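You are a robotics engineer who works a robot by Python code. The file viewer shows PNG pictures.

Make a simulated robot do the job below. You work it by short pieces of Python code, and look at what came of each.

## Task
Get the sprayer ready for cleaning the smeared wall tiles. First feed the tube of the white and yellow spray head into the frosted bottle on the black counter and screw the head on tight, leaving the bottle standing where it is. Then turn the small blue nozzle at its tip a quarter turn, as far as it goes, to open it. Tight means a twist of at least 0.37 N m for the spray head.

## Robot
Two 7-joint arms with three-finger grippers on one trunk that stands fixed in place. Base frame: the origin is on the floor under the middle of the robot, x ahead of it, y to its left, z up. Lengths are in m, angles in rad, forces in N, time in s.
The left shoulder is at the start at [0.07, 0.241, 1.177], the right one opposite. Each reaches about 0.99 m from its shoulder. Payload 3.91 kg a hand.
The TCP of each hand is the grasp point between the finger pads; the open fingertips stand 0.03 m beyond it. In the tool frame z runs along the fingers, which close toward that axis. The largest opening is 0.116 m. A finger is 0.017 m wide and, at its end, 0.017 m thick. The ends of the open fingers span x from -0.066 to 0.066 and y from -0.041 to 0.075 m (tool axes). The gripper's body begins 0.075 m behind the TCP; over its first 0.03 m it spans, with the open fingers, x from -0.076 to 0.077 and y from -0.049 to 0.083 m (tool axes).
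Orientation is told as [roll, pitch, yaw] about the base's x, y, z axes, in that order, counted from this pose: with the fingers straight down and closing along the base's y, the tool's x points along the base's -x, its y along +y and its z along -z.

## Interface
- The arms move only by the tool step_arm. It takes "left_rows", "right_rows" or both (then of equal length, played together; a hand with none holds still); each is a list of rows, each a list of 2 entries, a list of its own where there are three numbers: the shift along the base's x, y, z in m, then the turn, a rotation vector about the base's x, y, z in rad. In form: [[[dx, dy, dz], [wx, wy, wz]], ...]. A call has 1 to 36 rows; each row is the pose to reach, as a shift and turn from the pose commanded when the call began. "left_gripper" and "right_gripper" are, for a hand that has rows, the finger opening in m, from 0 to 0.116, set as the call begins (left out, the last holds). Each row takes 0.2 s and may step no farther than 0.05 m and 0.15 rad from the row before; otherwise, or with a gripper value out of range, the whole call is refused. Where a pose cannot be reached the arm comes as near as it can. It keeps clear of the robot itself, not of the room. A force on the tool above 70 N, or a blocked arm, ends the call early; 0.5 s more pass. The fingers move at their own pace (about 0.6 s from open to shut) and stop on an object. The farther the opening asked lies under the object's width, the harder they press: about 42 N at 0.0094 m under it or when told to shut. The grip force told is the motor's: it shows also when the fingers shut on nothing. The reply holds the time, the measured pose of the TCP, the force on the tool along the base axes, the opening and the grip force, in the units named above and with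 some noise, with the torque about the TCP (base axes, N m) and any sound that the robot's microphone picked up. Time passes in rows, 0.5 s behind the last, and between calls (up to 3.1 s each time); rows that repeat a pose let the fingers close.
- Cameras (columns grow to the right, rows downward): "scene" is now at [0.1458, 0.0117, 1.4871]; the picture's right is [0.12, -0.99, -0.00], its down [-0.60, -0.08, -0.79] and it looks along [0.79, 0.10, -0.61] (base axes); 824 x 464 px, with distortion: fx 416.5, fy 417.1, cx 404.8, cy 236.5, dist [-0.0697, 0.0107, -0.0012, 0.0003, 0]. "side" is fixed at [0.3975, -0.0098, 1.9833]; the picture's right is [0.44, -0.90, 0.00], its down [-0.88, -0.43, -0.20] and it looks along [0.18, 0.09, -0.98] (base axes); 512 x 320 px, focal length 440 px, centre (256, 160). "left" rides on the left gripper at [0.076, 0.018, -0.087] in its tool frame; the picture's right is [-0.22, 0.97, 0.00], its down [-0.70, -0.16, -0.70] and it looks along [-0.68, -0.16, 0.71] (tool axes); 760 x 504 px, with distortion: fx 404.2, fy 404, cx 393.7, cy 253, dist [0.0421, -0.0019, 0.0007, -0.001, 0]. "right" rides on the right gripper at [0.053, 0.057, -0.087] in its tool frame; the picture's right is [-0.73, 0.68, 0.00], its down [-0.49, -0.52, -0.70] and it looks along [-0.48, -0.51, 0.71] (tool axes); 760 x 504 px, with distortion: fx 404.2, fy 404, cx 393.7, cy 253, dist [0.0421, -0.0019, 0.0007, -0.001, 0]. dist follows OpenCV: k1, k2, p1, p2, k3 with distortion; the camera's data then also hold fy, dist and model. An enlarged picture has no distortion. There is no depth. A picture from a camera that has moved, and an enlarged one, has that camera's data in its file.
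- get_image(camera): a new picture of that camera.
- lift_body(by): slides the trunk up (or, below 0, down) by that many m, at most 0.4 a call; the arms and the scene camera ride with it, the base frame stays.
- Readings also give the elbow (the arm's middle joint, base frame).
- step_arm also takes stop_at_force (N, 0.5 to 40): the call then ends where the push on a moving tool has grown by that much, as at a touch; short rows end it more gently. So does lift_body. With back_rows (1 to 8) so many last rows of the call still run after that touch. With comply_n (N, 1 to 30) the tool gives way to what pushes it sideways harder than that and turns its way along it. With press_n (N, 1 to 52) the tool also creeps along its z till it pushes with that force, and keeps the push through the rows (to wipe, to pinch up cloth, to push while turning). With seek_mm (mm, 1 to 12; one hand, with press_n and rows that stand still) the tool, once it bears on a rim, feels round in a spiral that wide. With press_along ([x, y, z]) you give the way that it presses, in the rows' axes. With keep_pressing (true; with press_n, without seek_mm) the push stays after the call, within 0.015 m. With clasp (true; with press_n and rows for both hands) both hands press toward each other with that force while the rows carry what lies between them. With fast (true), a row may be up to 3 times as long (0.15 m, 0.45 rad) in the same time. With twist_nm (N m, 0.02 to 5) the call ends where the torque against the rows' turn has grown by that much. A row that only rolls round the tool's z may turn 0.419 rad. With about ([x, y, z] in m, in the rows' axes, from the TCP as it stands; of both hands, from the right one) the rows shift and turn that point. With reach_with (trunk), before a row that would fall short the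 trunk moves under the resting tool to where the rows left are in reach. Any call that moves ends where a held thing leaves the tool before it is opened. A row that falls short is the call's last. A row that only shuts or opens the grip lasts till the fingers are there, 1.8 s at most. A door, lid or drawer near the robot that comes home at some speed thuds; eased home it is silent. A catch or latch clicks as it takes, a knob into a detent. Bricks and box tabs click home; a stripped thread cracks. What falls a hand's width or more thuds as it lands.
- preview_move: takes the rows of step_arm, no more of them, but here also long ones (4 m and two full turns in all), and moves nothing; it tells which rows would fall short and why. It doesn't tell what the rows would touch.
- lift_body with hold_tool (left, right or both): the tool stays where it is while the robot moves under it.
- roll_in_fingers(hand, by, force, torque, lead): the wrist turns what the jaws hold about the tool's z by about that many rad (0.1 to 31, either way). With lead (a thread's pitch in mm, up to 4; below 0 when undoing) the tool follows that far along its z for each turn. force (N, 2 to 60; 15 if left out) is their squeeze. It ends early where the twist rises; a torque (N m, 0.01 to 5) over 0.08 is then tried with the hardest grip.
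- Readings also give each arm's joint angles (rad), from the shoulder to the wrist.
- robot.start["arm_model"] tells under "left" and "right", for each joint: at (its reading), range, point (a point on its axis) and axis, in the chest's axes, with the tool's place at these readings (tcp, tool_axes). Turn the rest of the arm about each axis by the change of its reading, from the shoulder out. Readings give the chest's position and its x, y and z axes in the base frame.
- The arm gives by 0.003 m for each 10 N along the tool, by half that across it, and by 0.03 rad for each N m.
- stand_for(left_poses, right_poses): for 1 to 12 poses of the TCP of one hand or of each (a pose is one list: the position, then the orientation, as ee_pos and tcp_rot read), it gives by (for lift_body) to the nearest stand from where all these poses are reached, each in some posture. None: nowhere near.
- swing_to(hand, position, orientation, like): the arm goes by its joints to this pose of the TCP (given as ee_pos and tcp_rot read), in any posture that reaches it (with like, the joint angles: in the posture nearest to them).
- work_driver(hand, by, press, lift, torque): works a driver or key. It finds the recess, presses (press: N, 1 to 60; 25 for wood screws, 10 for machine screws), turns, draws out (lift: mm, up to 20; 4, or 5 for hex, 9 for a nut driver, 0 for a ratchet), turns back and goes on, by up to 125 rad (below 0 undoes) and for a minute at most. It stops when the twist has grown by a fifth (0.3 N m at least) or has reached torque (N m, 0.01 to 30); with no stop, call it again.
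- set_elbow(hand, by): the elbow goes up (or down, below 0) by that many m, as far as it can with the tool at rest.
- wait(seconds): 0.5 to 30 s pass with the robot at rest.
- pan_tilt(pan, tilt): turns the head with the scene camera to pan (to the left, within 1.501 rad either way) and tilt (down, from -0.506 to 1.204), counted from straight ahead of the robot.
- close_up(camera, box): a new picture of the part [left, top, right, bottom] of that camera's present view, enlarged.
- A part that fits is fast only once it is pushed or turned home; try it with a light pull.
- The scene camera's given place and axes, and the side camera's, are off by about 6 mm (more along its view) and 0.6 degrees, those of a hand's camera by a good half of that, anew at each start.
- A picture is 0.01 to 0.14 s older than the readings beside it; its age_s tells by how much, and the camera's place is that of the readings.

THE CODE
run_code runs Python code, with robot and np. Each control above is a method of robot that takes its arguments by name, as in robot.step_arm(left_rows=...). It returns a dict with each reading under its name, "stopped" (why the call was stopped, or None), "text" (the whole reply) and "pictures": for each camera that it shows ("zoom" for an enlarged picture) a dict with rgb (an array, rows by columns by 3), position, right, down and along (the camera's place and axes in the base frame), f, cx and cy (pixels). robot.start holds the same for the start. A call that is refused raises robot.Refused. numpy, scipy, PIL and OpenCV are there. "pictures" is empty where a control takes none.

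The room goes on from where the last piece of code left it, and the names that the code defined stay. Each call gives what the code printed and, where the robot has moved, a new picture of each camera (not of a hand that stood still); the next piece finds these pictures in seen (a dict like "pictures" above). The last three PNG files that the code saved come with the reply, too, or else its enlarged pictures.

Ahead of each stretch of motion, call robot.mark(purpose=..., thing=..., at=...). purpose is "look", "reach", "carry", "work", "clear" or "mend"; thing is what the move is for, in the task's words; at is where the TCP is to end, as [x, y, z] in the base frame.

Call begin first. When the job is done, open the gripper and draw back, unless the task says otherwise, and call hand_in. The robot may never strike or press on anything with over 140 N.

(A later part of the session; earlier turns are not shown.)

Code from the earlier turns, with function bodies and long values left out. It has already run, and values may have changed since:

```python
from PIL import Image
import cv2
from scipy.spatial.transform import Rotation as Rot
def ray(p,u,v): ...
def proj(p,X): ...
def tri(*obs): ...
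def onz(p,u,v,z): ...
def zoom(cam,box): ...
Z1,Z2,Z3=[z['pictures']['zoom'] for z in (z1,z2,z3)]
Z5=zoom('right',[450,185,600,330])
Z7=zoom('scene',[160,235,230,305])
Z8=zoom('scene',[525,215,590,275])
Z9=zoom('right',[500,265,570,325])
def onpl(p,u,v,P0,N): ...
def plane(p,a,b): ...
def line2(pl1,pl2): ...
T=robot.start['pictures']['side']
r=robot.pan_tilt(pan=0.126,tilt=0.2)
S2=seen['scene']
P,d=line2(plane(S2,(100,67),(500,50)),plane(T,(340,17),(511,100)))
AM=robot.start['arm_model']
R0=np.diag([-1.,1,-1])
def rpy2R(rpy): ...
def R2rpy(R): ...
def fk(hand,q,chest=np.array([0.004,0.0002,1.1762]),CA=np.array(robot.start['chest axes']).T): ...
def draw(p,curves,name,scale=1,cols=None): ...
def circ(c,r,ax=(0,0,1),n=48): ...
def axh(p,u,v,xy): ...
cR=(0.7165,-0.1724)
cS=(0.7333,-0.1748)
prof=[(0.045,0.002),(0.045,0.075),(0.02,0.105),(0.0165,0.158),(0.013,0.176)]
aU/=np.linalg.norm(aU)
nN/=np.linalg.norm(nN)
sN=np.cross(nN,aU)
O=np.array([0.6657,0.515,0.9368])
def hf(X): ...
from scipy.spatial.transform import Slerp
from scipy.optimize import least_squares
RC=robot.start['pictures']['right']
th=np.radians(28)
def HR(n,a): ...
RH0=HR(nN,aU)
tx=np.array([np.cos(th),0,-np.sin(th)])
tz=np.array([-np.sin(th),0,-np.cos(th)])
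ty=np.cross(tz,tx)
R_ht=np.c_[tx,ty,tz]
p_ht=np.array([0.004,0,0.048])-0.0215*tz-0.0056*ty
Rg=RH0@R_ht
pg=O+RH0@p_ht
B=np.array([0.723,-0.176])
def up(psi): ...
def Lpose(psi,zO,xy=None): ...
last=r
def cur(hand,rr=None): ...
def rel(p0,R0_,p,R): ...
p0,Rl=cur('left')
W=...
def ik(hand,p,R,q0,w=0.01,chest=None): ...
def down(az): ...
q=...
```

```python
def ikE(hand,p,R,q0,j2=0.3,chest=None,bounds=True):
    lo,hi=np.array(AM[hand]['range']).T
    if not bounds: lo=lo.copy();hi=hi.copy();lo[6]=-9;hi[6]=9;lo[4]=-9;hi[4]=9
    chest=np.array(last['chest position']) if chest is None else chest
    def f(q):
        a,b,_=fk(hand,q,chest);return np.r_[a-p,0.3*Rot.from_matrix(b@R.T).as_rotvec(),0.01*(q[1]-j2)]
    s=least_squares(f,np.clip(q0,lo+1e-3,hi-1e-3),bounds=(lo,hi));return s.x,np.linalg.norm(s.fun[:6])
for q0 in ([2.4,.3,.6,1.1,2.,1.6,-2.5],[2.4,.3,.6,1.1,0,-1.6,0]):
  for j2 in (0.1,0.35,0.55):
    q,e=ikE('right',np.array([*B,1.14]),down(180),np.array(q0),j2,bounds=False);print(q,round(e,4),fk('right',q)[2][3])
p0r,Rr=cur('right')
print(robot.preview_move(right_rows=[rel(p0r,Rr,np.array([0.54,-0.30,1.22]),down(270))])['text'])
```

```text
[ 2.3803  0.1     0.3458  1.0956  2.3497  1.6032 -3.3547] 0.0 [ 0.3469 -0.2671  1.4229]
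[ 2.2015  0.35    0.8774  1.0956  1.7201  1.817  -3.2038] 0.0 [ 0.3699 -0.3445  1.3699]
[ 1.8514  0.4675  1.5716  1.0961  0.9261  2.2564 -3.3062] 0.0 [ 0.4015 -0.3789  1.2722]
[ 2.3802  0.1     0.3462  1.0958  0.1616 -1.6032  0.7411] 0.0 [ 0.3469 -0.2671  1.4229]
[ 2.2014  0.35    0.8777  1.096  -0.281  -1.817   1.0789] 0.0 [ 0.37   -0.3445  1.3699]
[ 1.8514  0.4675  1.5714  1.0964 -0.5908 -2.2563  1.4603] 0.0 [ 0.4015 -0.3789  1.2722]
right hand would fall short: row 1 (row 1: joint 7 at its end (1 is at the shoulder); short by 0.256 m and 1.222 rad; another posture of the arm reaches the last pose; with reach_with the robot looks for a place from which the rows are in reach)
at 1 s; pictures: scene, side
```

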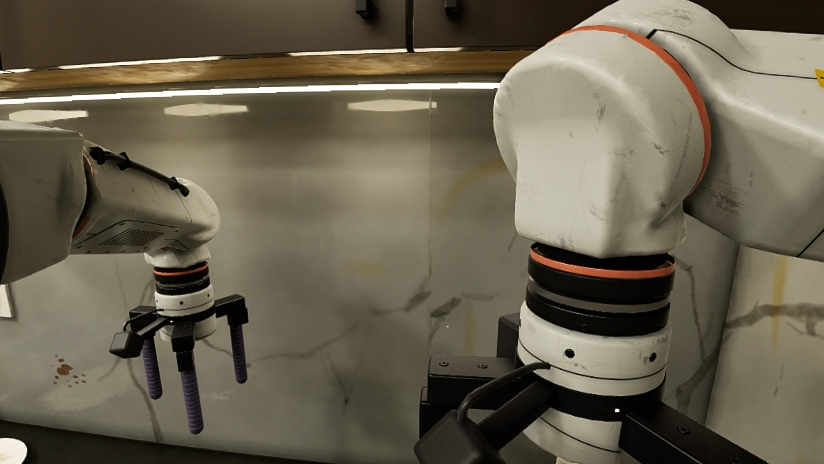

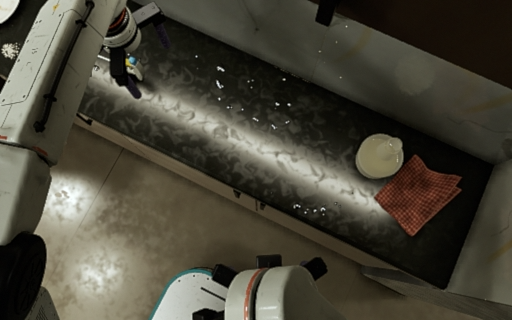

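```python
print(onz(RC,305,100,0),onz(RC,345,57,0))
q0=np.array(last['right_joint angles'])
for tgt in ([0.50,-0.30,1.18],[0.48,-0.30,1.12]):
  for j2 in (0.3,0.55):
    q1,e=ikE('right',np.array(tgt),down(265),np.array([2.6,.3,.6,1.7,0,-1.6,0]),j2)
    print(tgt,q1,e,fk('right',q1)[2][3])
    a=fk('right',q0)[0];b=fk('right',q1)[0];u=(b-a)/np.linalg.norm(b-a)
    for t in np.linspace(0,1,9):
        p,R,pts=fk('right',q0+(q1-q0)*t);d=p-a;s=np.clip(d@u,0,np.linalg.norm(b-a));print('  ',p,pts[5],round(np.linalg.norm(d-s*u),3))
```

```text
[ 0.4908 -0.661   0.    ] [ 0.5054 -0.4518  0.    ]
[0.5, -0.3, 1.18] [ 2.9671  0.686   0.3598  1.9157 -0.2298 -1.6336 -0.4929] 0.0003734957318635576 [ 0.1509 -0.4667  1.4605]
   [ 0.3488 -0.0514  1.3167] [ 0.3486 -0.0513  1.5417] 0.0
   [ 0.4933 -0.0481  1.3333] [ 0.378  -0.0687  1.5253] 0.133
   [ 0.5931 -0.0455  1.3937] [ 0.4053 -0.091   1.509 ] 0.244
   [ 0.6333 -0.0298  1.4529] [ 0.4301 -0.1178  1.4925] 0.311
   [ 0.6256 -0.0059  1.4683] [ 0.4518 -0.1486  1.4759] 0.317
   [0.5942 0.0011 1.4219] [ 0.47   -0.1828  1.4589] 0.27
   [ 0.5594 -0.0398  1.3294] [ 0.4843 -0.2199  1.4416] 0.193
   [ 0.5288 -0.1447  1.2329] [ 0.4945 -0.2591  1.4236] 0.105
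   [ 0.5003 -0.2999  1.18  ] [ 0.5003 -0.2998  1.405 ] 0.0
[0.5, -0.3, 1.18] [ 2.9671  0.6883  0.3612  1.9164 -0.2312 -1.6349 -0.4908] 0.00013336067537356424 [ 0.1508 -0.4673  1.46  ]
   [ 0.3488 -0.0514  1.3167] [ 0.3486 -0.0513  1.5417] 0.0
   [ 0.4933 -0.0482  1.3334] [ 0.3779 -0.0688  1.5254] 0.133
   [ 0.5931 -0.0456  1.3939] [ 0.4052 -0.0912  1.5091] 0.244
   [ 0.6331 -0.0299  1.4532] [ 0.4299 -0.118   1.4926] 0.311
   [ 0.6253 -0.006   1.4687] [ 0.4516 -0.1489  1.476 ] 0.317
   [0.5937 0.001  1.4223] [ 0.4698 -0.1831  1.4591] 0.27
   [ 0.5589 -0.0399  1.3297] [ 0.4841 -0.2201  1.4417] 0.193
   [ 0.5284 -0.1448  1.233 ] [ 0.4943 -0.2593  1.4237] 0.105
   [ 0.5001 -0.3     1.18  ] [ 0.5001 -0.2999  1.405 ] 0.0
[0.48, -0.3, 1.12] [ 2.9671  0.7285  0.2956  2.0596 -0.3718 -1.4747 -0.495 ] 0.0005148946844591283 [ 0.1496 -0.4804  1.4493]
   [ 0.3488 -0.0514  1.3167] [ 0.3486 -0.0513  1.5417] 0.0
   [ 0.4919 -0.055   1.3253] [ 0.3776 -0.0695  1.5186] 0.133
   [ 0.5914 -0.0573  1.3756] [ 0.4041 -0.0929  1.4952] 0.241
   [ 0.6333 -0.0436  1.4238] [ 0.4275 -0.1209  1.4715] 0.301
   [ 0.6278 -0.0198  1.4295] [ 0.4471 -0.1525  1.4474] 0.302
   [ 0.5958 -0.012   1.376 ] [ 0.4624 -0.1871  1.4228] 0.255
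   [ 0.5553 -0.051   1.2791] [ 0.4733 -0.2238  1.3976] 0.184
   [ 0.5158 -0.1514  1.1789] [ 0.4793 -0.2616  1.3716] 0.102
   [ 0.4804 -0.2998  1.1199] [ 0.4805 -0.2997  1.3449] 0.0
[0.48, -0.3, 1.12] [ 2.9671  0.7321  0.2974  2.0604 -0.3738 -1.4771 -0.4919] 0.00021755435720995485 [ 0.1495 -0.4814  1.4485]
   [ 0.3488 -0.0514  1.3167] [ 0.3486 -0.0513  1.5417] 0.0
   [ 0.492  -0.0551  1.3255] [ 0.3776 -0.0697  1.5187] 0.134
   [ 0.5913 -0.0574  1.376 ] [ 0.404  -0.0932  1.4954] 0.242
   [ 0.6331 -0.0437  1.4243] [ 0.4273 -0.1212  1.4717] 0.301
   [ 0.6274 -0.0199  1.4301] [ 0.4468 -0.153   1.4477] 0.302
   [ 0.5952 -0.0122  1.3765] [ 0.4622 -0.1875  1.4231] 0.255
   [ 0.5547 -0.0511  1.2795] [ 0.473  -0.2241  1.3978] 0.184
   [ 0.5153 -0.1515  1.1791] [ 0.479  -0.2619  1.3718] 0.102
   [ 0.4801 -0.2999  1.12  ] [ 0.4802 -0.2999  1.345 ] 0.0
at 1 s; pictures: none, as the robot has not moved
```

```python
tgt=np.array([0.52,-0.25,1.19])
q1,e=ikE('right',tgt,down(270),np.array([2.6,.3,.6,1.7,0,-1.6,0]),0.5);print(q1,e)
robot.mark(purpose='reach',thing='spray head (right hand to its waiting place by the bottle)',at=[0.52,-0.315,1.17])
try:
    last=robot.swing_to(hand='right',position=tgt.tolist(),orientation=R2rpy(down(270)).tolist(),like=q1.tolist());print(last['text'])
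except robot.Refused as ex: print('refused',ex)
```

```text
[ 2.9246  0.5     0.3697  1.8511 -0.1084 -1.5478 -0.6451] 2.3856376639538572e-11
time: 10.2
left_ee_pos: [0.6146, 0.3547, 1.2182]
left_tcp_rot: [0.001, 0.002, 0.001]
left_force: [-1.1, -0.9, 0.9]
left_torque: [-0.02, -0.01, 0.01]
left_finger_gap: 0.1157
left_gripper_force: 0.0
left_joint angles: [2.745, -0.024, -0.307, 1.438, 0.613, -1.587, 0.161]
left_elbow: [0.2414, 0.2431, 1.5063]
right_ee_pos: [0.5184, -0.2505, 1.1907]
right_tcp_rot: [0.002, -0.003, 1.571]
right_force: [-0.3, -0.7, -0.3]
right_torque: [-0.03, 0.01, -0.02]
right_finger_gap: 0.116
right_gripper_force: 0.1
right_joint angles: [2.946, 0.487, 0.351, 1.862, -0.093, -1.538, -0.663]
right_elbow: [0.1618, -0.4056, 1.4946]
trunk travel left (down, up): [-0.714, 0.126]
chest position: [0.0042, -0.0003, 1.1762]
chest axes: [[1.0, 0.0, -0.0035], [0.0, 1.0, 0.0002], [0.0035, -0.0002, 1.0]]
head pan, tilt: [0.126, 0.202]
at 10 s; pictures: scene, right, side
```

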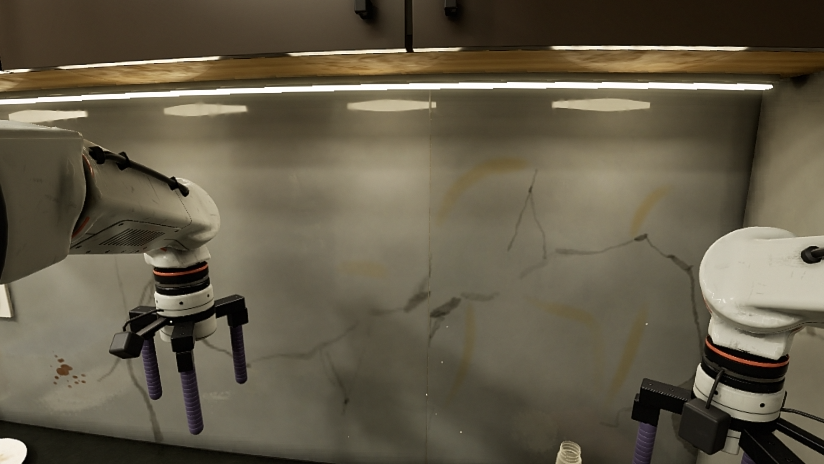

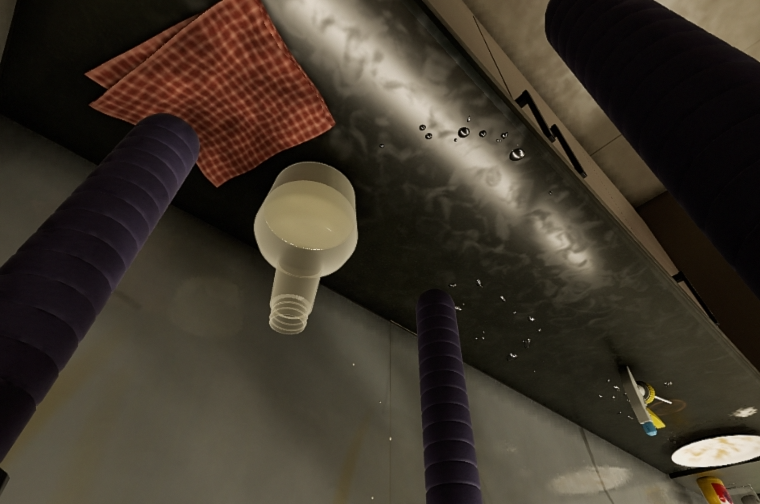

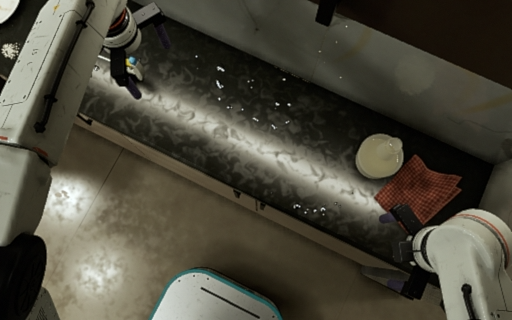

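```python
ZR1=zoom('right',[230,270,350,350]);ZR1b=zoom('right',[590,355,700,445]);R1full=seen['right']
Image.fromarray(ZR1['rgb']).save('a.png')
from scipy.interpolate import PchipInterpolator,CubicSpline
def path(p0,R0_,W,n=None,v=0.035,w=0.11,ease=True):
    Ps=np.array([p0]+[x[0] for x in W]);Rs=Rot.from_matrix(np.array([R0_]+[x[1] for x in W]))
    seg=[max(np.linalg.norm(Ps[i+1]-Ps[i])/v,(Rs[i+1]*Rs[i].inv()).magnitude()/w,1e-3) for i in range(len(W))]
    tt=np.r_[0,np.cumsum(seg)];N=n or max(2,int(np.ceil(tt[-1]))+2)
    sp=np.ones(N)
    if ease and N>=5: sp[[0,-1]]=0.35;sp[[1,-2]]=0.75
    s=np.clip(np.cumsum(sp)/sp.sum()*tt[-1],0,tt[-1])
    P=PchipInterpolator(tt,Ps)(s);R=Slerp(tt,Rs)(s).as_matrix()
    return [rel(p0,R0_,a,b) for a,b in zip(P,R)]
def show(rr,hands=('left','right')):
    print('t',rr['time'],'stopped',rr['stopped'])
    for h in hands: print(h,rr[h+'_ee_pos'],rr[h+'_tcp_rot'],'F',rr[h+'_force'],'T',rr[h+'_torque'],'gap',rr[h+'_finger_gap'],'grip',rr[h+'_gripper_force'],'\n   q',rr[h+'_joint angles'],'elbow',rr[h+'_elbow'])
    for l in rr['text'].split('\n'):
        if not l.startswith(('left_','right_','time','chest axes','head pan','trunk travel')): print(l)
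def move(L=None,Rr=None,lg=None,rg=None,n=None,v=0.035,w=0.11,preview=False,**kw):
    global last
    a={}
    N=n or max(len(path(*cur(h),W,None,v,w)) for h,W in (('left',L),('right',Rr)) if W)
    if L: a['left_rows']=path(*cur('left'),L,N,v,w)
    if Rr: a['right_rows']=path(*cur('right'),Rr,N,v,w)
    t=robot.preview_move(**a)['text']
    if preview or 'every row is in reach' not in t: print('PREVIEW',N,t);return None
    if lg is not None:a['left_gripper']=lg
    if rg is not None:a['right_gripper']=rg
    last=robot.step_arm(**a,**kw);show(last,[h for h,W in (('left',L),('right',Rr)) if W]);return last
robot.mark(purpose='reach',thing='white and yellow spray head',at=pg.tolist())
last=robot.pan_tilt(pan=0.126,tilt=0.649)
move(L=[(pg-0.085*Rg[:,2],Rg)],Rr=[(np.array([0.52,-0.315,1.17]),down(272))],lg=0.06)
```

```text
t 16.3 stopped None
left [0.6609, 0.3863, 1.0172] [-0.004, 0.888, -1.565] F [0.0, 0.7, -0.8] T [-0.02, 0.05, 0.02] gap 0.0596 grip 0.0 
   q [2.335, -0.215, -0.145, 1.548, -0.445, -1.189, -0.695] elbow [0.3544, 0.1684, 1.406]
right [0.5211, -0.3143, 1.1688] [0.002, 0.0, 1.599] F [-1.0, -0.5, 0.4] T [0.02, 0.04, 0.02] gap 0.116 grip 0.1 
   q [2.965, 0.59, 0.255, 1.873, -0.192, -1.538, -0.759] elbow [0.1566, -0.4403, 1.4802]
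left joints allow a turn about the tool's z of: [3.316, -0.349]
right joints allow a turn about the tool's z of: [3.665, -3.491]
chest position: [0.005, -0.0014, 1.1765]
at 16 s; pictures: scene, right, left, side, a.png
```

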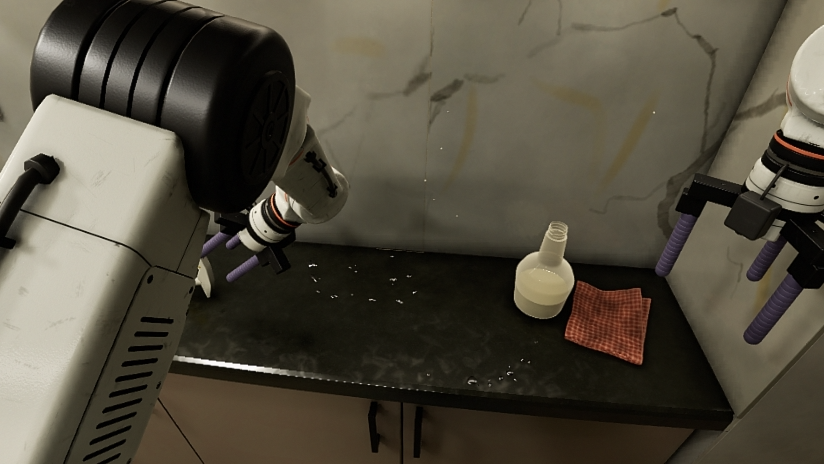

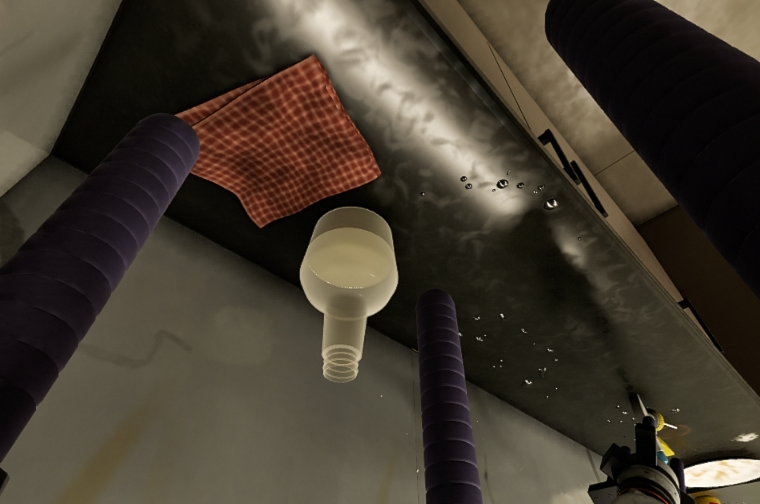

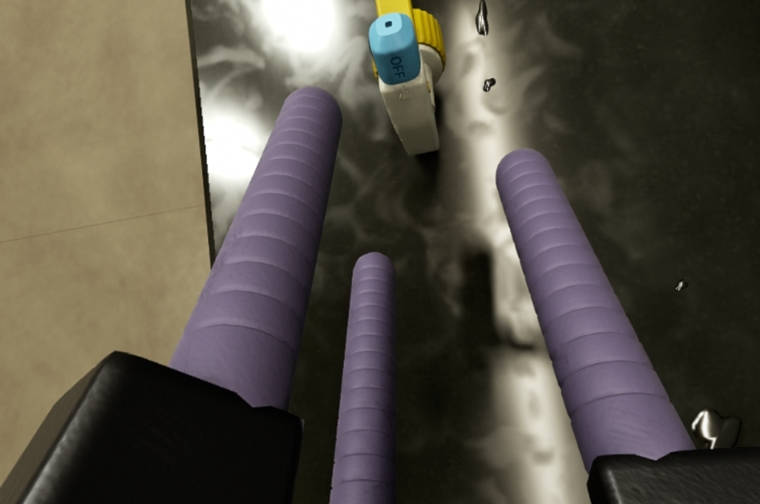

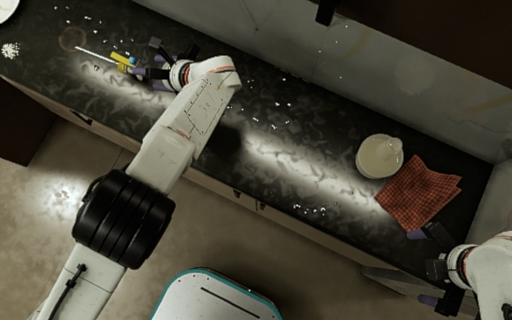

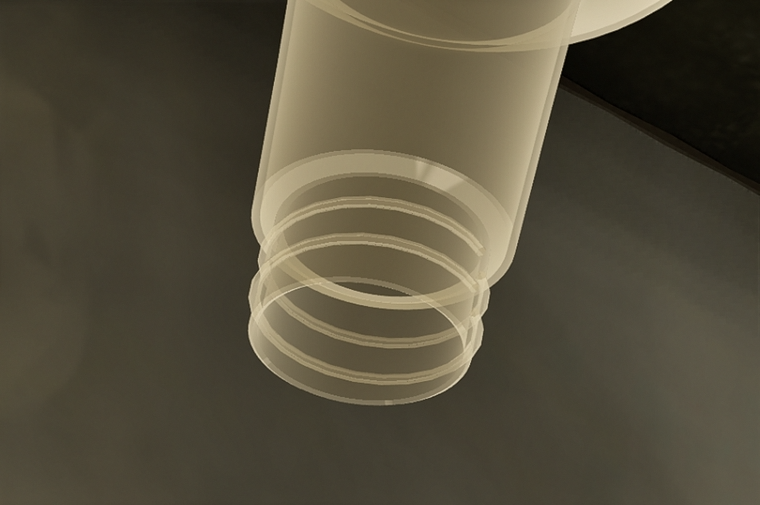

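```python
L1=seen['left'];ZL1=zoom('left',[290,0,540,166])
ZR2=zoom('right',[282,325,402,405]);R2full=seen['right']
ZS2=zoom('scene',[525,210,590,260]);ZT2=zoom('side',[60,30,160,92])
poly=[(0.058,0.068),(0.057,0.082),(0.032,0.081),(-0.005,0.070),(-0.039,0.050),(-0.039,0.0436),(-0.004,0.0505),(0.0127,0.050),(0.032,0.066),(0.058,0.068)]
def headcurves(O,RH):
    C=[np.array([O+RH@[n,s,a] for n,a in poly]) for s in (-.008,.008)]
    C+=[circ(O+RH[:,2]*a,0.018,RH[:,2]) for a in (0.0045,0.024)]
    C+=[np.array([O+RH@[0,0,0.0045],O+RH@[0,0,-0.1547]]),np.array([O+RH@[0.0765,0,0.0744]])]
    return C
def fingers(hand,rr=None):
    rr=rr or last;p,R=cur(hand,rr);rf=rr[hand+'_finger_gap']/2+0.0085
    return [p+R@[rf*np.cos(a),rf*np.sin(a),0.0215] for a in np.radians([90,210,330])]
draw(ZL1,headcurves(O,RH0),'a.png')
draw(L1,[circ(c,0.0085,c-L1['position']) for c in fingers('left')],'b.png')
Image.fromarray(ZR2['rgb']).save('c.png')
```

```text
at 16 s; pictures: a.png, b.png, c.png
```

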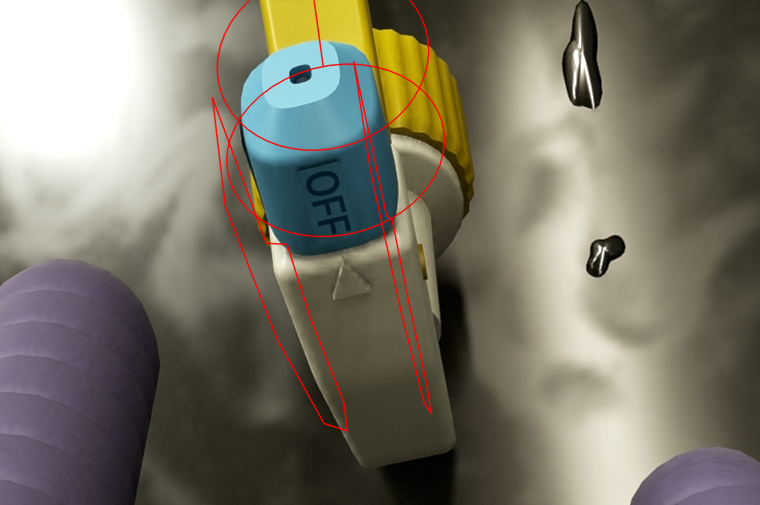

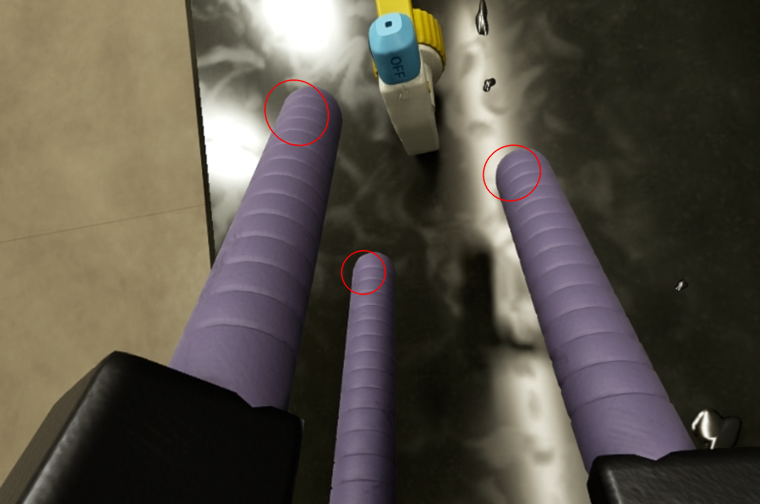

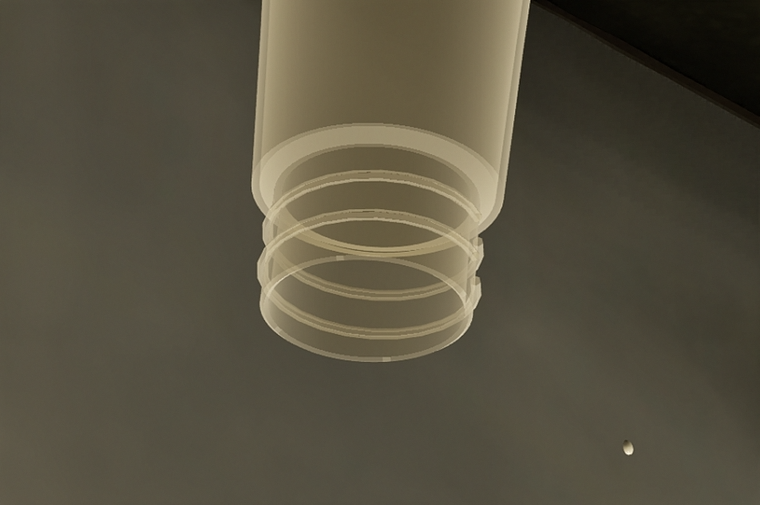

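```python
def fmask(p):
    im=cv2.GaussianBlur(p['rgb'].astype(np.float32),(0,0),1.0)
    return ((im[...,2]-im[...,1])/(im.sum(2)/3+8)>0.10).astype(np.uint8)
def edgepts(p):
    m=fmask(p);m=cv2.morphologyEx(m,cv2.MORPH_OPEN,np.ones((5,5)));m=cv2.morphologyEx(m,cv2.MORPH_CLOSE,np.ones((5,5)))
    cs,_=cv2.findContours(m,cv2.RETR_EXTERNAL,cv2.CHAIN_APPROX_NONE)
    out=[]
    from scipy.ndimage import map_coordinates,gaussian_filter1d
    im=cv2.GaussianBlur(p['rgb'].astype(np.float32),(0,0),0.8)
    for c in cs:
        if cv2.contourArea(c)<2500: continue
        c=c[:,0,:].astype(float);s=gaussian_filter1d(c,4,axis=0,mode='wrap');t=np.roll(s,-1,0)-np.roll(s,1,0);t/=np.linalg.norm(t,axis=1)[:,None]+1e-9;nn=np.c_[t[:,1],-t[:,0]]
        for a,b in zip(s[::4],nn[::4]):
            if a[0]<8 or a[1]<8 or a[0]>751 or a[1]>495: continue
            k=np.arange(-3,3.01,.25);xy=a+k[:,None]*b
            v=np.stack([map_coordinates(im[...,i],[xy[:,1],xy[:,0]],order=1) for i in range(3)],1)
            g=gaussian_filter1d(np.linalg.norm(np.gradient(v,axis=0),axis=1),2);out.append(xy[np.argmax(g)])
    return np.array(out)
def camtool(p,pose):
    P,R=pose;Rc=np.c_[p['right'],p['down'],p['along']];return R.T@(p['position']-P),R.T@Rc
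def nrays(p,uv):
    K=np.array([[p['f'],0,p['cx']],[0,p.get('fy',p['f']),p['cy']],[0,0,1]])
    xy=cv2.undistortPoints(uv[:,None,:].astype(float),K,np.array(p.get('dist',np.zeros(5))))[:,0];d=np.c_[xy,np.ones(len(xy))];return d/np.linalg.norm(d,axis=1)[:,None]
def calib(data,c0,Rc0,free_r=True):
    D=[(nrays(p,edgepts(p)),g) for p,g in data]
    def f(x):
        c=c0+Rc0@x[:3];Rc=Rc0@Rot.from_rotvec(x[3:6]).as_matrix();res=[]
        for d,g in D:
            d=d@Rc.T;rf=g/2+0.0085;E=[]
            for a in np.radians([90,210,330]):
                w=np.array([rf*np.cos(a),rf*np.sin(a),0])-c
                dz=d[:,2];z=((d@w)*dz-w[2])/(1-dz**2);z=np.clip(z,-0.08,0.0215)
                X=w+z[:,None]*np.array([0,0,1.]);dist=np.linalg.norm(np.cross(X,d),axis=1)
                E.append((dist-(0.0085+x[6]+x[7]*(0.0215-z)))/np.linalg.norm(X,axis=1)*404)
            E=np.array(E);res.append(E[np.argmin(abs(E),0),np.arange(E.shape[1])])
        return np.r_[np.concatenate(res),x[:3]/0.003,x[3:6]/0.006,x[6]/0.0005,x[7]/0.02]
    s=least_squares(f,np.zeros(8),loss='soft_l1',f_scale=2,x_scale=0.001);s=least_squares(f,s.x,loss='cauchy',f_scale=0.7,x_scale=0.001)
    print(s.x,'median abs',np.median(abs(s.fun)),len(s.fun));return s.x
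cL,RcL=camtool(L1,cur('left'));cRr,RcR=camtool(R2full,cur('right'));print(cL,cRr)
xL=calib([(L1,0.0596),(robot.start['pictures']['left'],0.1157)],cL,RcL)
calib([(L1,0.0596)],cL,RcL);calib([(robot.start['pictures']['left'],0.1157)],cL,RcL)
xR=calib([(RC,0.116),(R1full,.116),(R2full,.116)],cRr,RcR)
```

```text
[ 0.077   0.0183 -0.0866] [ 0.0528  0.0574 -0.0871]
[-0.0034 -0.0012 -0.0019 -0.0043 -0.005   0.0033 -0.0001 -0.0006] median abs 0.40384949590514513 888
[-0.0035 -0.0015 -0.0017 -0.006  -0.0039  0.0028 -0.     -0.0004] median abs 0.29709476775564336 508
[-0.0036 -0.0013 -0.0018 -0.0043 -0.0034  0.0028 -0.0001 -0.0016] median abs 0.37407642916869144 388
[-0.0011  0.0004  0.0011 -0.003   0.0097  0.0017 -0.0004 -0.0076] median abs 1.2550751181732713 936
at 16 s; pictures: none, as the robot has not moved
```

```python
def fix(p,x):
    Rc=np.c_[p['right'],p['down'],p['along']];q=dict(p);q['position']=p['position']+Rc@x[:3];Rc=Rc@Rot.from_rotvec(x[3:6]).as_matrix();q['right'],q['down'],q['along']=Rc.T;return q
for p in (RC,R1full,R2full): calib([(p,.116)],cRr,RcR)
xR=calib([(RC,.116)],cRr,RcR)
im=np.clip((R2full['rgb']/255.)**0.5*255,0,255).astype(np.uint8).copy()
for a in edgepts(R2full): cv2.circle(im,tuple(np.round(a).astype(int)),1,(0,255,0),-1)
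pp=fix(R2full,xR);pp['rgb']=im
draw(pp,[circ(c,0.0085,c-pp['position']) for c in fingers('right')],'b.png')
A3,A1=fix(Z3,xL),fix(ZL1,xL)
print('hole',tri((A3,284,314),(A1,301,74)))
print('tri tip',tri((A3,185,291),(A1,343,263)))
print('top corner',tri((A3,187,243),(A1,288,270)),tri((A3,188,332),(A1,396,246)))
print('drop',tri((A3,532,20),(A1,580,70)),tri((A3,619,301),(A1,604,255)))
print('mouth',tri((fix(Z9,xR),404,368),(fix(ZR1,xR),360,341),(fix(ZR2,xR),366,308)))
draw(A1,headcurves(O,RH0),'a.png');draw(ZT2,headcurves(O,RH0),'c.png',2)
```

```text
[-0.0027  0.0006  0.0015 -0.0025  0.0231  0.0019 -0.0002 -0.008 ] median abs 0.8216417572188199 393
[ 0.0111  0.0078 -0.0071 -0.0019 -0.0511  0.0529  0.0001 -0.0036] median abs 0.5388820747854323 265
[ 0.0118  0.0086 -0.008  -0.0009 -0.0548  0.0569  0.     -0.0019] median abs 0.5556366248961023 294
[-0.0027  0.0006  0.0015 -0.0025  0.0231  0.0019 -0.0002 -0.008 ] median abs 0.8216417572188199 393
hole (array([0.6667, 0.4526, 1.0215]), array([0.0012, 0.0012]))
tri tip (array([0.6666, 0.4411, 1.0053]), array([0.0012, 0.0012]))
top corner (array([0.6599, 0.4422, 1.0035]), array([0.0007, 0.0007])) (array([0.6728, 0.4411, 1.0066]), array([0.0014, 0.0014]))
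drop (array([0.7139, 0.5799, 0.8069]), array([0.0098, 0.0098])) (array([0.7069, 0.5052, 0.9406]), array([0.0343, 0.0343]))
mouth (array([ 0.7284, -0.1691,  1.0756]), array([0.0035, 0.0022, 0.0018]))
at 16 s; pictures: b.png, a.png, c.png
```

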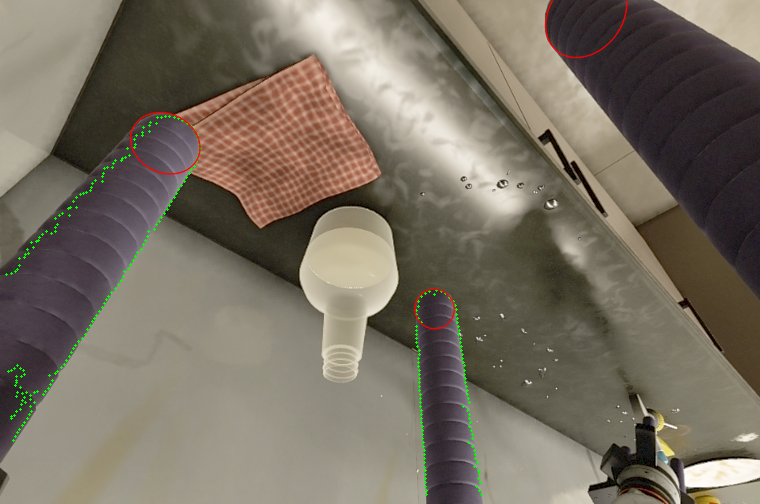

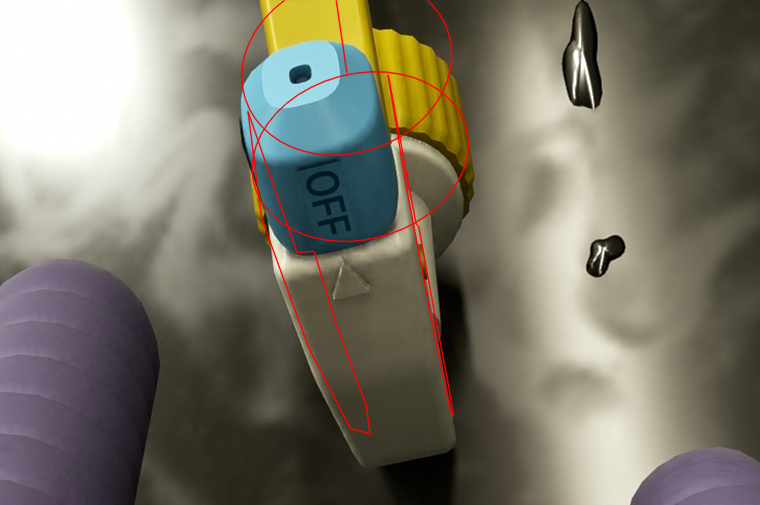

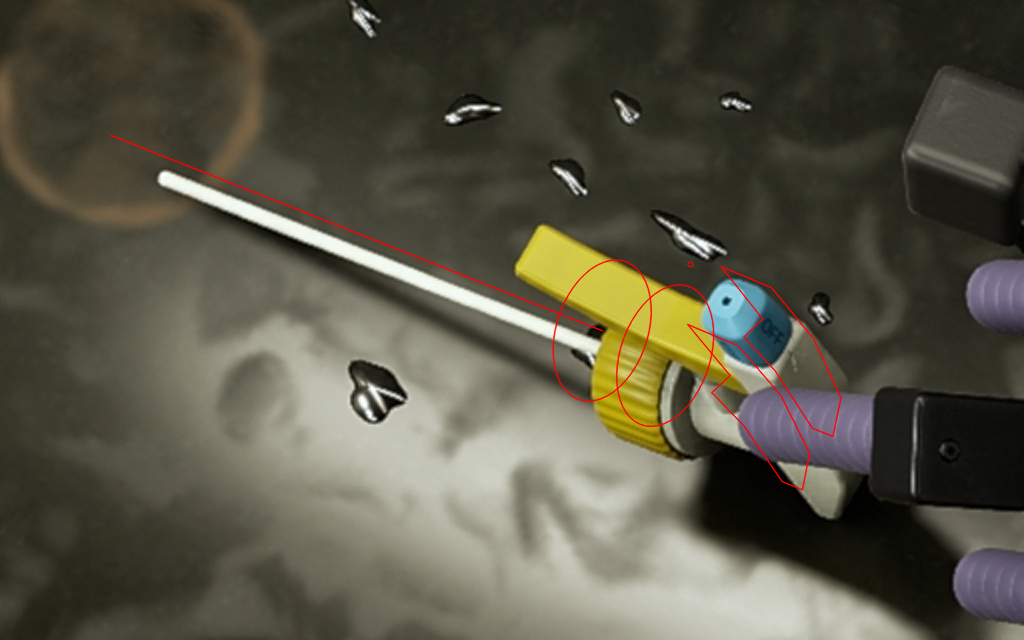

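```python
from scipy.ndimage import map_coordinates,gaussian_filter1d
def modelmask(p,c,Rc,g):
    vv,uu=np.mgrid[:504,:760];d=nrays(p,np.c_[uu.ravel(),vv.ravel()])@Rc.T;rf=g/2+0.0085;m=np.zeros(len(d),bool)
    for a in np.radians([90,210,330]):
        w=np.array([rf*np.cos(a),rf*np.sin(a),0])-c;dz=d[:,2];z=np.clip(((d@w)*dz-w[2])/(1-dz**2),-0.08,0.0215)
        m|=np.linalg.norm(np.cross(w+z[:,None]*np.array([0,0,1.]),d),axis=1)<0.0085
    return m.reshape(504,760).astype(np.uint8)
edge0=edgepts
def edgeM(p):
    m=modelmask(p,cRr+RcR@xR[:3],RcR@Rot.from_rotvec(xR[3:6]).as_matrix(),0.116)
    cs,_=cv2.findContours(m,cv2.RETR_EXTERNAL,cv2.CHAIN_APPROX_NONE);out=[];im=cv2.GaussianBlur(p['rgb'].astype(np.float32),(0,0),0.8)
    for c in cs:
        c=c[:,0,:].astype(float);s=gaussian_filter1d(c,3,axis=0,mode='wrap');t=np.roll(s,-1,0)-np.roll(s,1,0);t/=np.linalg.norm(t,axis=1)[:,None]+1e-9;nn=np.c_[t[:,1],-t[:,0]]
        for a,b in zip(s[::4],nn[::4]):
            if a[0]<8 or a[1]<8 or a[0]>751 or a[1]>495: continue
            k=np.arange(-6,6.01,.25);xy=a+k[:,None]*b
            v=np.stack([map_coordinates(im[...,i],[xy[:,1],xy[:,0]],order=1) for i in range(3)],1)
            g=gaussian_filter1d(np.linalg.norm(np.gradient(v,axis=0),axis=1),2);out.append(xy[np.argmax(g)])
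    return np.array(out)
edgepts=edgeM
for i in range(2): xR=calib([(RC,0.116),(R1full,.116),(R2full,.116)],cRr,RcR)
edgepts=edge0
print('mouth',tri((fix(Z9,xR),404,368),(fix(ZR1,xR),360,341),(fix(ZR2,xR),366,308)))
print('mouth raw',tri((Z9,404,368),(ZR1,360,341),(ZR2,366,308)))
print('drop',tri((fix(RC,xR),504,81),(fix(R1full,xR),517,154),(fix(R2full,xR),551,204)))
print('cloth',tri((fix(RC,xR),458,205),(fix(R1full,xR),335,124),(fix(R2full,xR),381,174)))
print('corner',tri((fix(RC,xR),305,245),(T,447,288)))
Image.fromarray(ZS2['rgb']).save('a.png')
```

```text
[-0.0006  0.0001  0.0014 -0.0059  0.0088 -0.0009  0.     -0.0023] median abs 0.25043586661987977 986
[-0.0001 -0.0002  0.0015 -0.0085  0.0054 -0.0014 -0.     -0.0013] median abs 0.18506811854536503 989
mouth (array([ 0.725 , -0.1745,  1.0798]), array([0.0001, 0.0003, 0.0003]))
mouth raw (array([ 0.7261, -0.1762,  1.0759]), array([0.0023, 0.0013, 0.0012]))
drop (array([ 0.5381, -0.0495,  0.9003]), array([0.0012, 0.0008, 0.0011]))
cloth (array([ 0.6404, -0.2107,  0.9035]), array([0.0002, 0.0008, 0.0006]))
corner (array([ 0.5212, -0.4586,  0.8894]), array([0.0018, 0.0018]))
at 16 s; pictures: a.png
```

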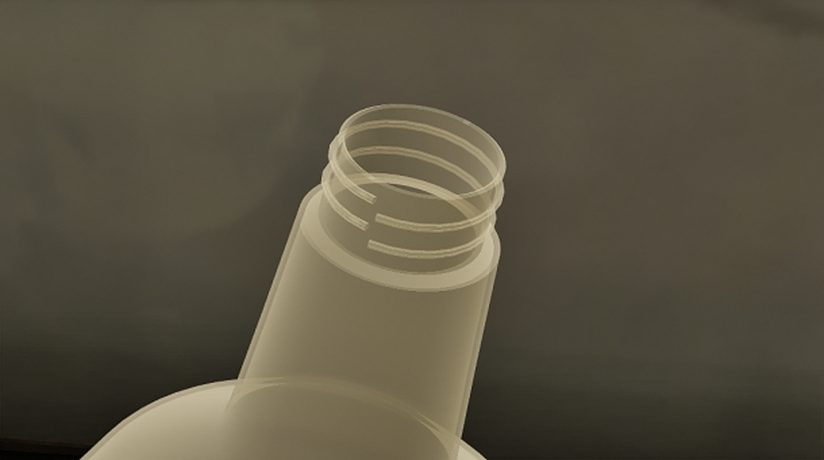

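```python
B=np.array([0.725,-0.1745]);ZM=1.0798
O1=O+[0.0007,-0.004,-0.004]
p_ht=np.array([0.004,0,0.048])-0.0215*tz-0.0053*ty
pg=O1+RH0@p_ht;print(pg)
robot.mark(purpose='reach',thing='white and yellow spray head',at=pg.tolist())
move(L=[(pg,Rg)],lg=0.052,n=6)
print(cur('left')[0]-pg)
if np.linalg.norm(cur('left')[0]-pg)<0.003 and np.linalg.norm(last['left_force'])<4:
    last=robot.step_arm(left_rows=[[[0,0,0],[0,0,0]]],left_gripper=0.016);show(last,['left'])
```

```text
[0.6615 0.4479 0.9594]
t 18.0 stopped None
left [0.6616, 0.4489, 0.9601] [-0.006, 0.891, -1.567] F [0.9, -0.2, 0.3] T [0.0, 0.0, -0.02] gap 0.0515 grip 0.1 
   q [2.21, -0.147, -0.23, 1.527, -0.562, -1.04, -0.696] elbow [0.3827, 0.1941, 1.3709]
left joints allow a turn about the tool's z of: [2.793, -1.047]
chest position: [0.005, -0.0013, 1.1765]
[0.0001 0.001  0.0007]
t 19.0 stopped None
left [0.6619, 0.449, 0.9603] [-0.007, 0.89, -1.568] F [0.1, 0.3, 0.4] T [-0.01, 0.01, -0.01] gap 0.0261 grip 41.7 
   q [2.21, -0.147, -0.23, 1.525, -0.562, -1.042, -0.698] elbow [0.3827, 0.1941, 1.3709]
left joints allow a turn about the tool's z of: [2.793, -1.047]
chest position: [0.0052, -0.0012, 1.1765]
at 19 s; pictures: scene, left, side
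```

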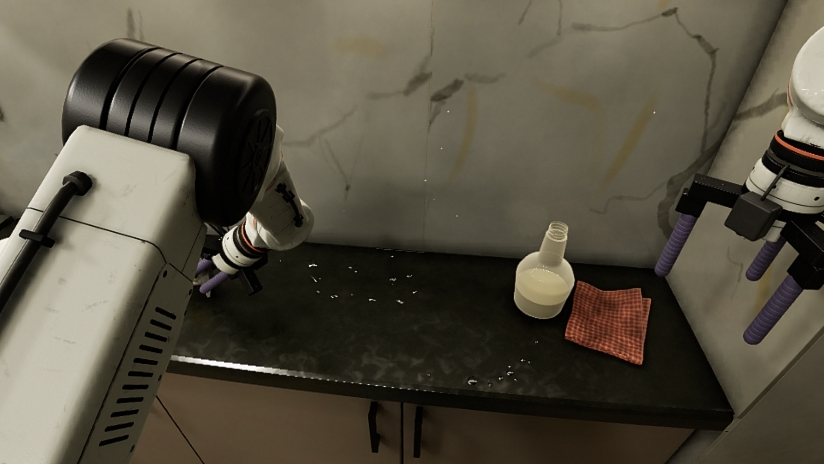

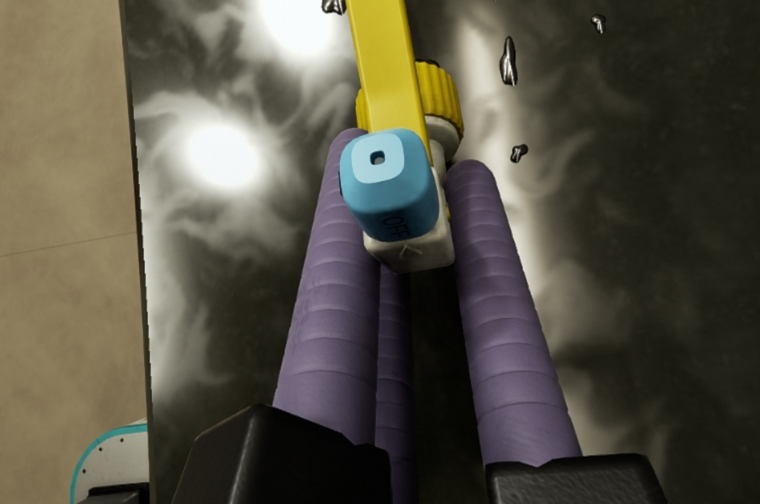

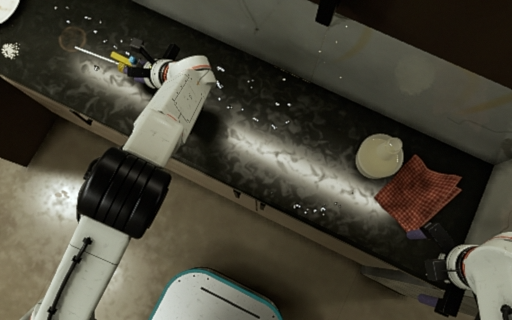

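```python
Lg=seen['left']
pL_,RL_=cur('left')
# head pose in the tool
O_t=RL_.T@(O1-pL_);O_t[1]=0.0054;RH_t=RL_.T@RH0
yv=np.array([0,1.,0])*np.sign(RH_t[1,1]);av=RH_t[:,2].copy();av[1]=0;av/=np.linalg.norm(av);RH_t=np.c_[np.cross(yv,av),yv,av];print(O_t,RH_t)
def Lpose(psi,zO,xy=None):
    xy=B if xy is None else xy;R=up(psi)@RH_t.T;return np.array([*xy,zO])-R@O_t,R
def mix(Ra,Rb,t): return Slerp([0,1],Rot.from_matrix([Ra,Rb]))(t).as_matrix()
pe,Re=Lpose(160,1.255)
W=[(pL_+[0,-0.015,0.06],mix(RL_,Re,0.06)),(np.array([0.675,0.27,1.2]),mix(RL_,Re,0.58)),(np.array([0.695,0.0,pe[2]-0.004]),mix(RL_,Re,0.95)),(pe,Re)]
rows=path(pL_,RL_,W);print(len(rows))
for d,w in rows:
    R=Rot.from_rotvec(w).as_matrix()@RL_;p=pL_+d;print(p,'tip',p+R@(O_t-RH_t[:,2]*0.155),'wrist',p-R[:,2]*0.225)
move(L=W,preview=True)
```

```text
[0.0176 0.0054 0.0654] [[ 0.8831 -0.     -0.4691]
 [ 0.     -1.      0.    ]
 [-0.4691 -0.     -0.8831]]
26
[0.6619 0.4467 0.9727] tip [0.6634 0.66   0.9126] wrist [0.6646 0.2738 1.1167]
[0.6619 0.4408 0.9986] tip [0.6594 0.6523 0.9323] wrist [0.6658 0.2724 1.1477]
[0.6619 0.4309 1.0279] tip [0.6532 0.6386 0.9512] wrist [0.6674 0.27   1.1852]
[0.6624 0.4181 1.0535] tip [0.6455 0.619  0.9615] wrist [0.669  0.2693 1.2222]
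[0.6634 0.4029 1.0775] tip [0.6395 0.5954 0.9703] wrist [0.6698 0.267  1.2567]
[0.6648 0.3855 1.1   ] tip [0.6353 0.5682 0.978 ] wrist [0.6697 0.2632 1.2888]
[0.6665 0.3663 1.1212] tip [0.6327 0.5377 0.9849] wrist [0.6686 0.258  1.3184]
[0.6684 0.3455 1.1411] tip [0.6319 0.5046 0.9911] wrist [0.6664 0.2517 1.3456]
[0.6704 0.3236 1.16  ] tip [0.6326 0.4691 0.9972] wrist [0.6631 0.2444 1.3705]
[0.6725 0.3007 1.1779] tip [0.6348 0.4319 1.0032] wrist [0.6587 0.2362 1.393 ]
[0.6744 0.2773 1.1949] tip [0.6384 0.3933 1.0094] wrist [0.6531 0.2272 1.4132]
[0.6763 0.2529 1.2117] tip [0.6426 0.3563 1.0185] wrist [0.6483 0.2142 1.4315]
[0.6783 0.2259 1.2293] tip [0.6475 0.3179 1.03  ] wrist [0.6438 0.197  1.4497]
[0.6805 0.1965 1.2471] tip [0.6532 0.2771 1.0424] wrist [0.6391 0.1771 1.4674]
[0.6828 0.1653 1.2644] tip [0.6597 0.2343 1.055 ] wrist [0.6341 0.1551 1.4839]
[0.6851 0.1328 1.2805] tip [0.6669 0.1901 1.0671] wrist [0.6288 0.1314 1.4983]
[0.6876 0.0993 1.2945] tip [0.6749 0.1452 1.078 ] wrist [0.6233 0.1064 1.51  ]
[0.6901 0.0656 1.3058] tip [0.6835 0.0999 1.0869] wrist [0.6176 0.0805 1.5183]
[0.6926 0.0319 1.3136] tip [0.6927 0.055  1.0931] wrist [0.6118 0.0542 1.5224]
[ 0.6951 -0.0012  1.3171] tip [0.7022 0.0112 1.0959] wrist [0.606  0.0278 1.5217]
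[ 0.6977 -0.0341  1.3184] tip [ 0.7065 -0.0242  1.0971] wrist [ 0.6066 -0.0037  1.5219]
[ 0.7003 -0.0676  1.3195] tip [ 0.7108 -0.0602  1.0982] wrist [ 0.6073 -0.0358  1.5218]
[ 0.703  -0.1017  1.3203] tip [ 0.7153 -0.0967  1.0991] wrist [ 0.608  -0.0684  1.5215]
[ 0.7058 -0.1361  1.3209] tip [ 0.7199 -0.1336  1.0997] wrist [ 0.6088 -0.1015  1.5209]
[ 0.7079 -0.1622  1.3211] tip [ 0.7234 -0.1614  1.0999] wrist [ 0.6095 -0.1265  1.5202]
[ 0.7089 -0.1744  1.3211] tip [ 0.725  -0.1745  1.1   ] wrist [ 0.6098 -0.1383  1.5198]
PREVIEW 26 every row is in reach
at 19 s; pictures: scene, side
```

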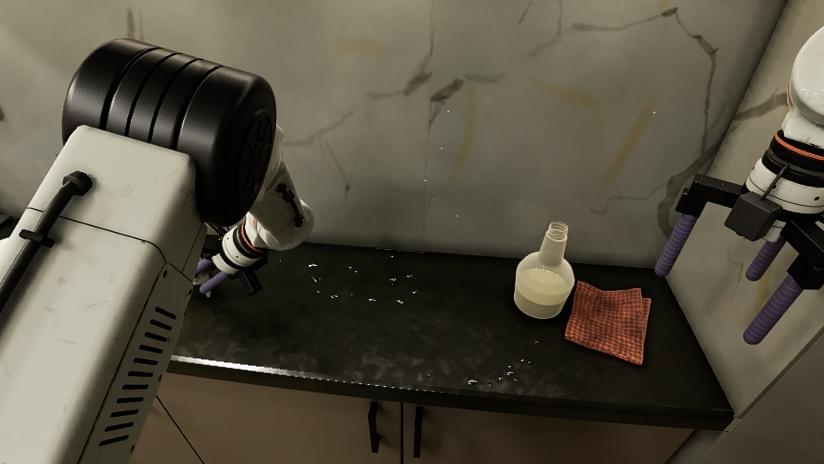

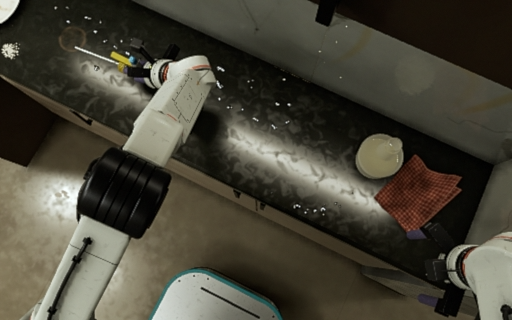

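```python
robot.mark(purpose='carry',thing='white and yellow spray head',at=pe.tolist())
move(L=W)
```

```text
t 27.4 stopped None
left [0.7081, -0.1759, 1.319] [0.009, -0.483, -0.35] F [0.9, 0.4, -0.4] T [0.0, 0.0, 0.02] gap 0.0261 grip 41.5 
   q [2.374, -0.271, 0.946, 0.661, -0.22, -1.588, 0.909] elbow [0.3256, 0.1149, 1.414]
left joints allow a turn about the tool's z of: [4.189, -0.349]
chest position: [0.0052, -0.0019, 1.1755]
at 27 s; pictures: scene, left, side
```

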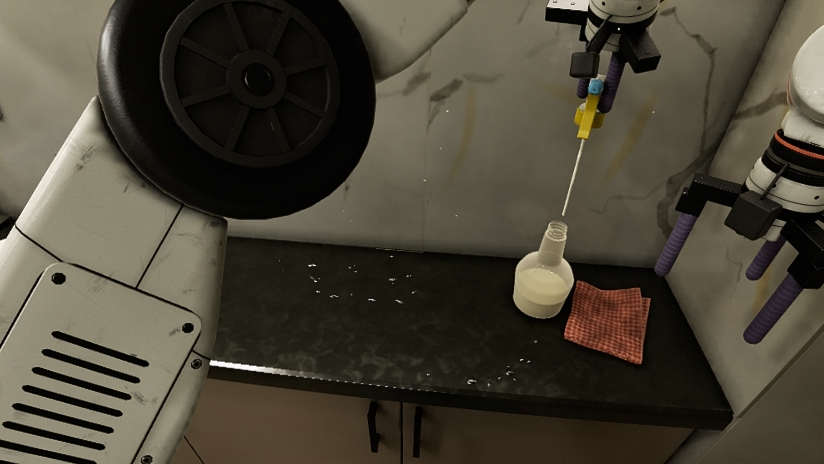

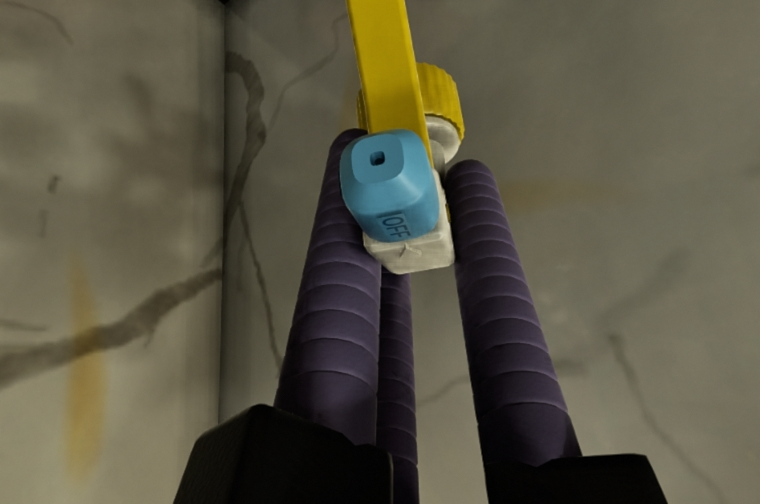

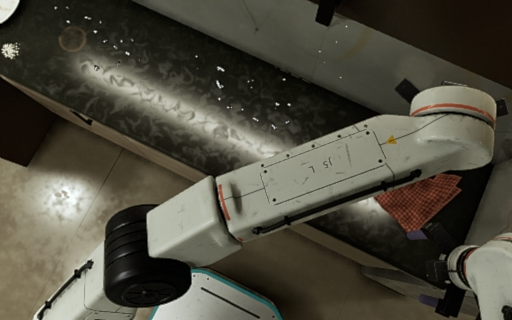

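```python
a=fix(zoom('right',[215,338,465,504]),xR);b=zoom('scene',[470,135,670,250])
ax=np.array([[*B,1.0],[*B,1.25]])
draw(a,[circ([*B,ZM],0.014),ax],'a.png')
# scene: shift so that the mouth falls where it is seen
o,d=ray(ZS2,424,152);M=np.array([*B,ZM]);dS=(M-o)-d*((M-o)@d);print(dS)
def fixS(p): q=dict(p);q['position']=p['position']+dS;return q
b=fixS(b);draw(b,[circ([*B,ZM],0.014),ax],'b.png')
c=zoom('scene',[540,70,650,145]);Image.fromarray(c['rgb']).save('c.png')
```

```text
[-0.0036 -0.0004 -0.005 ]
at 27 s; pictures: a.png, b.png, c.png
```

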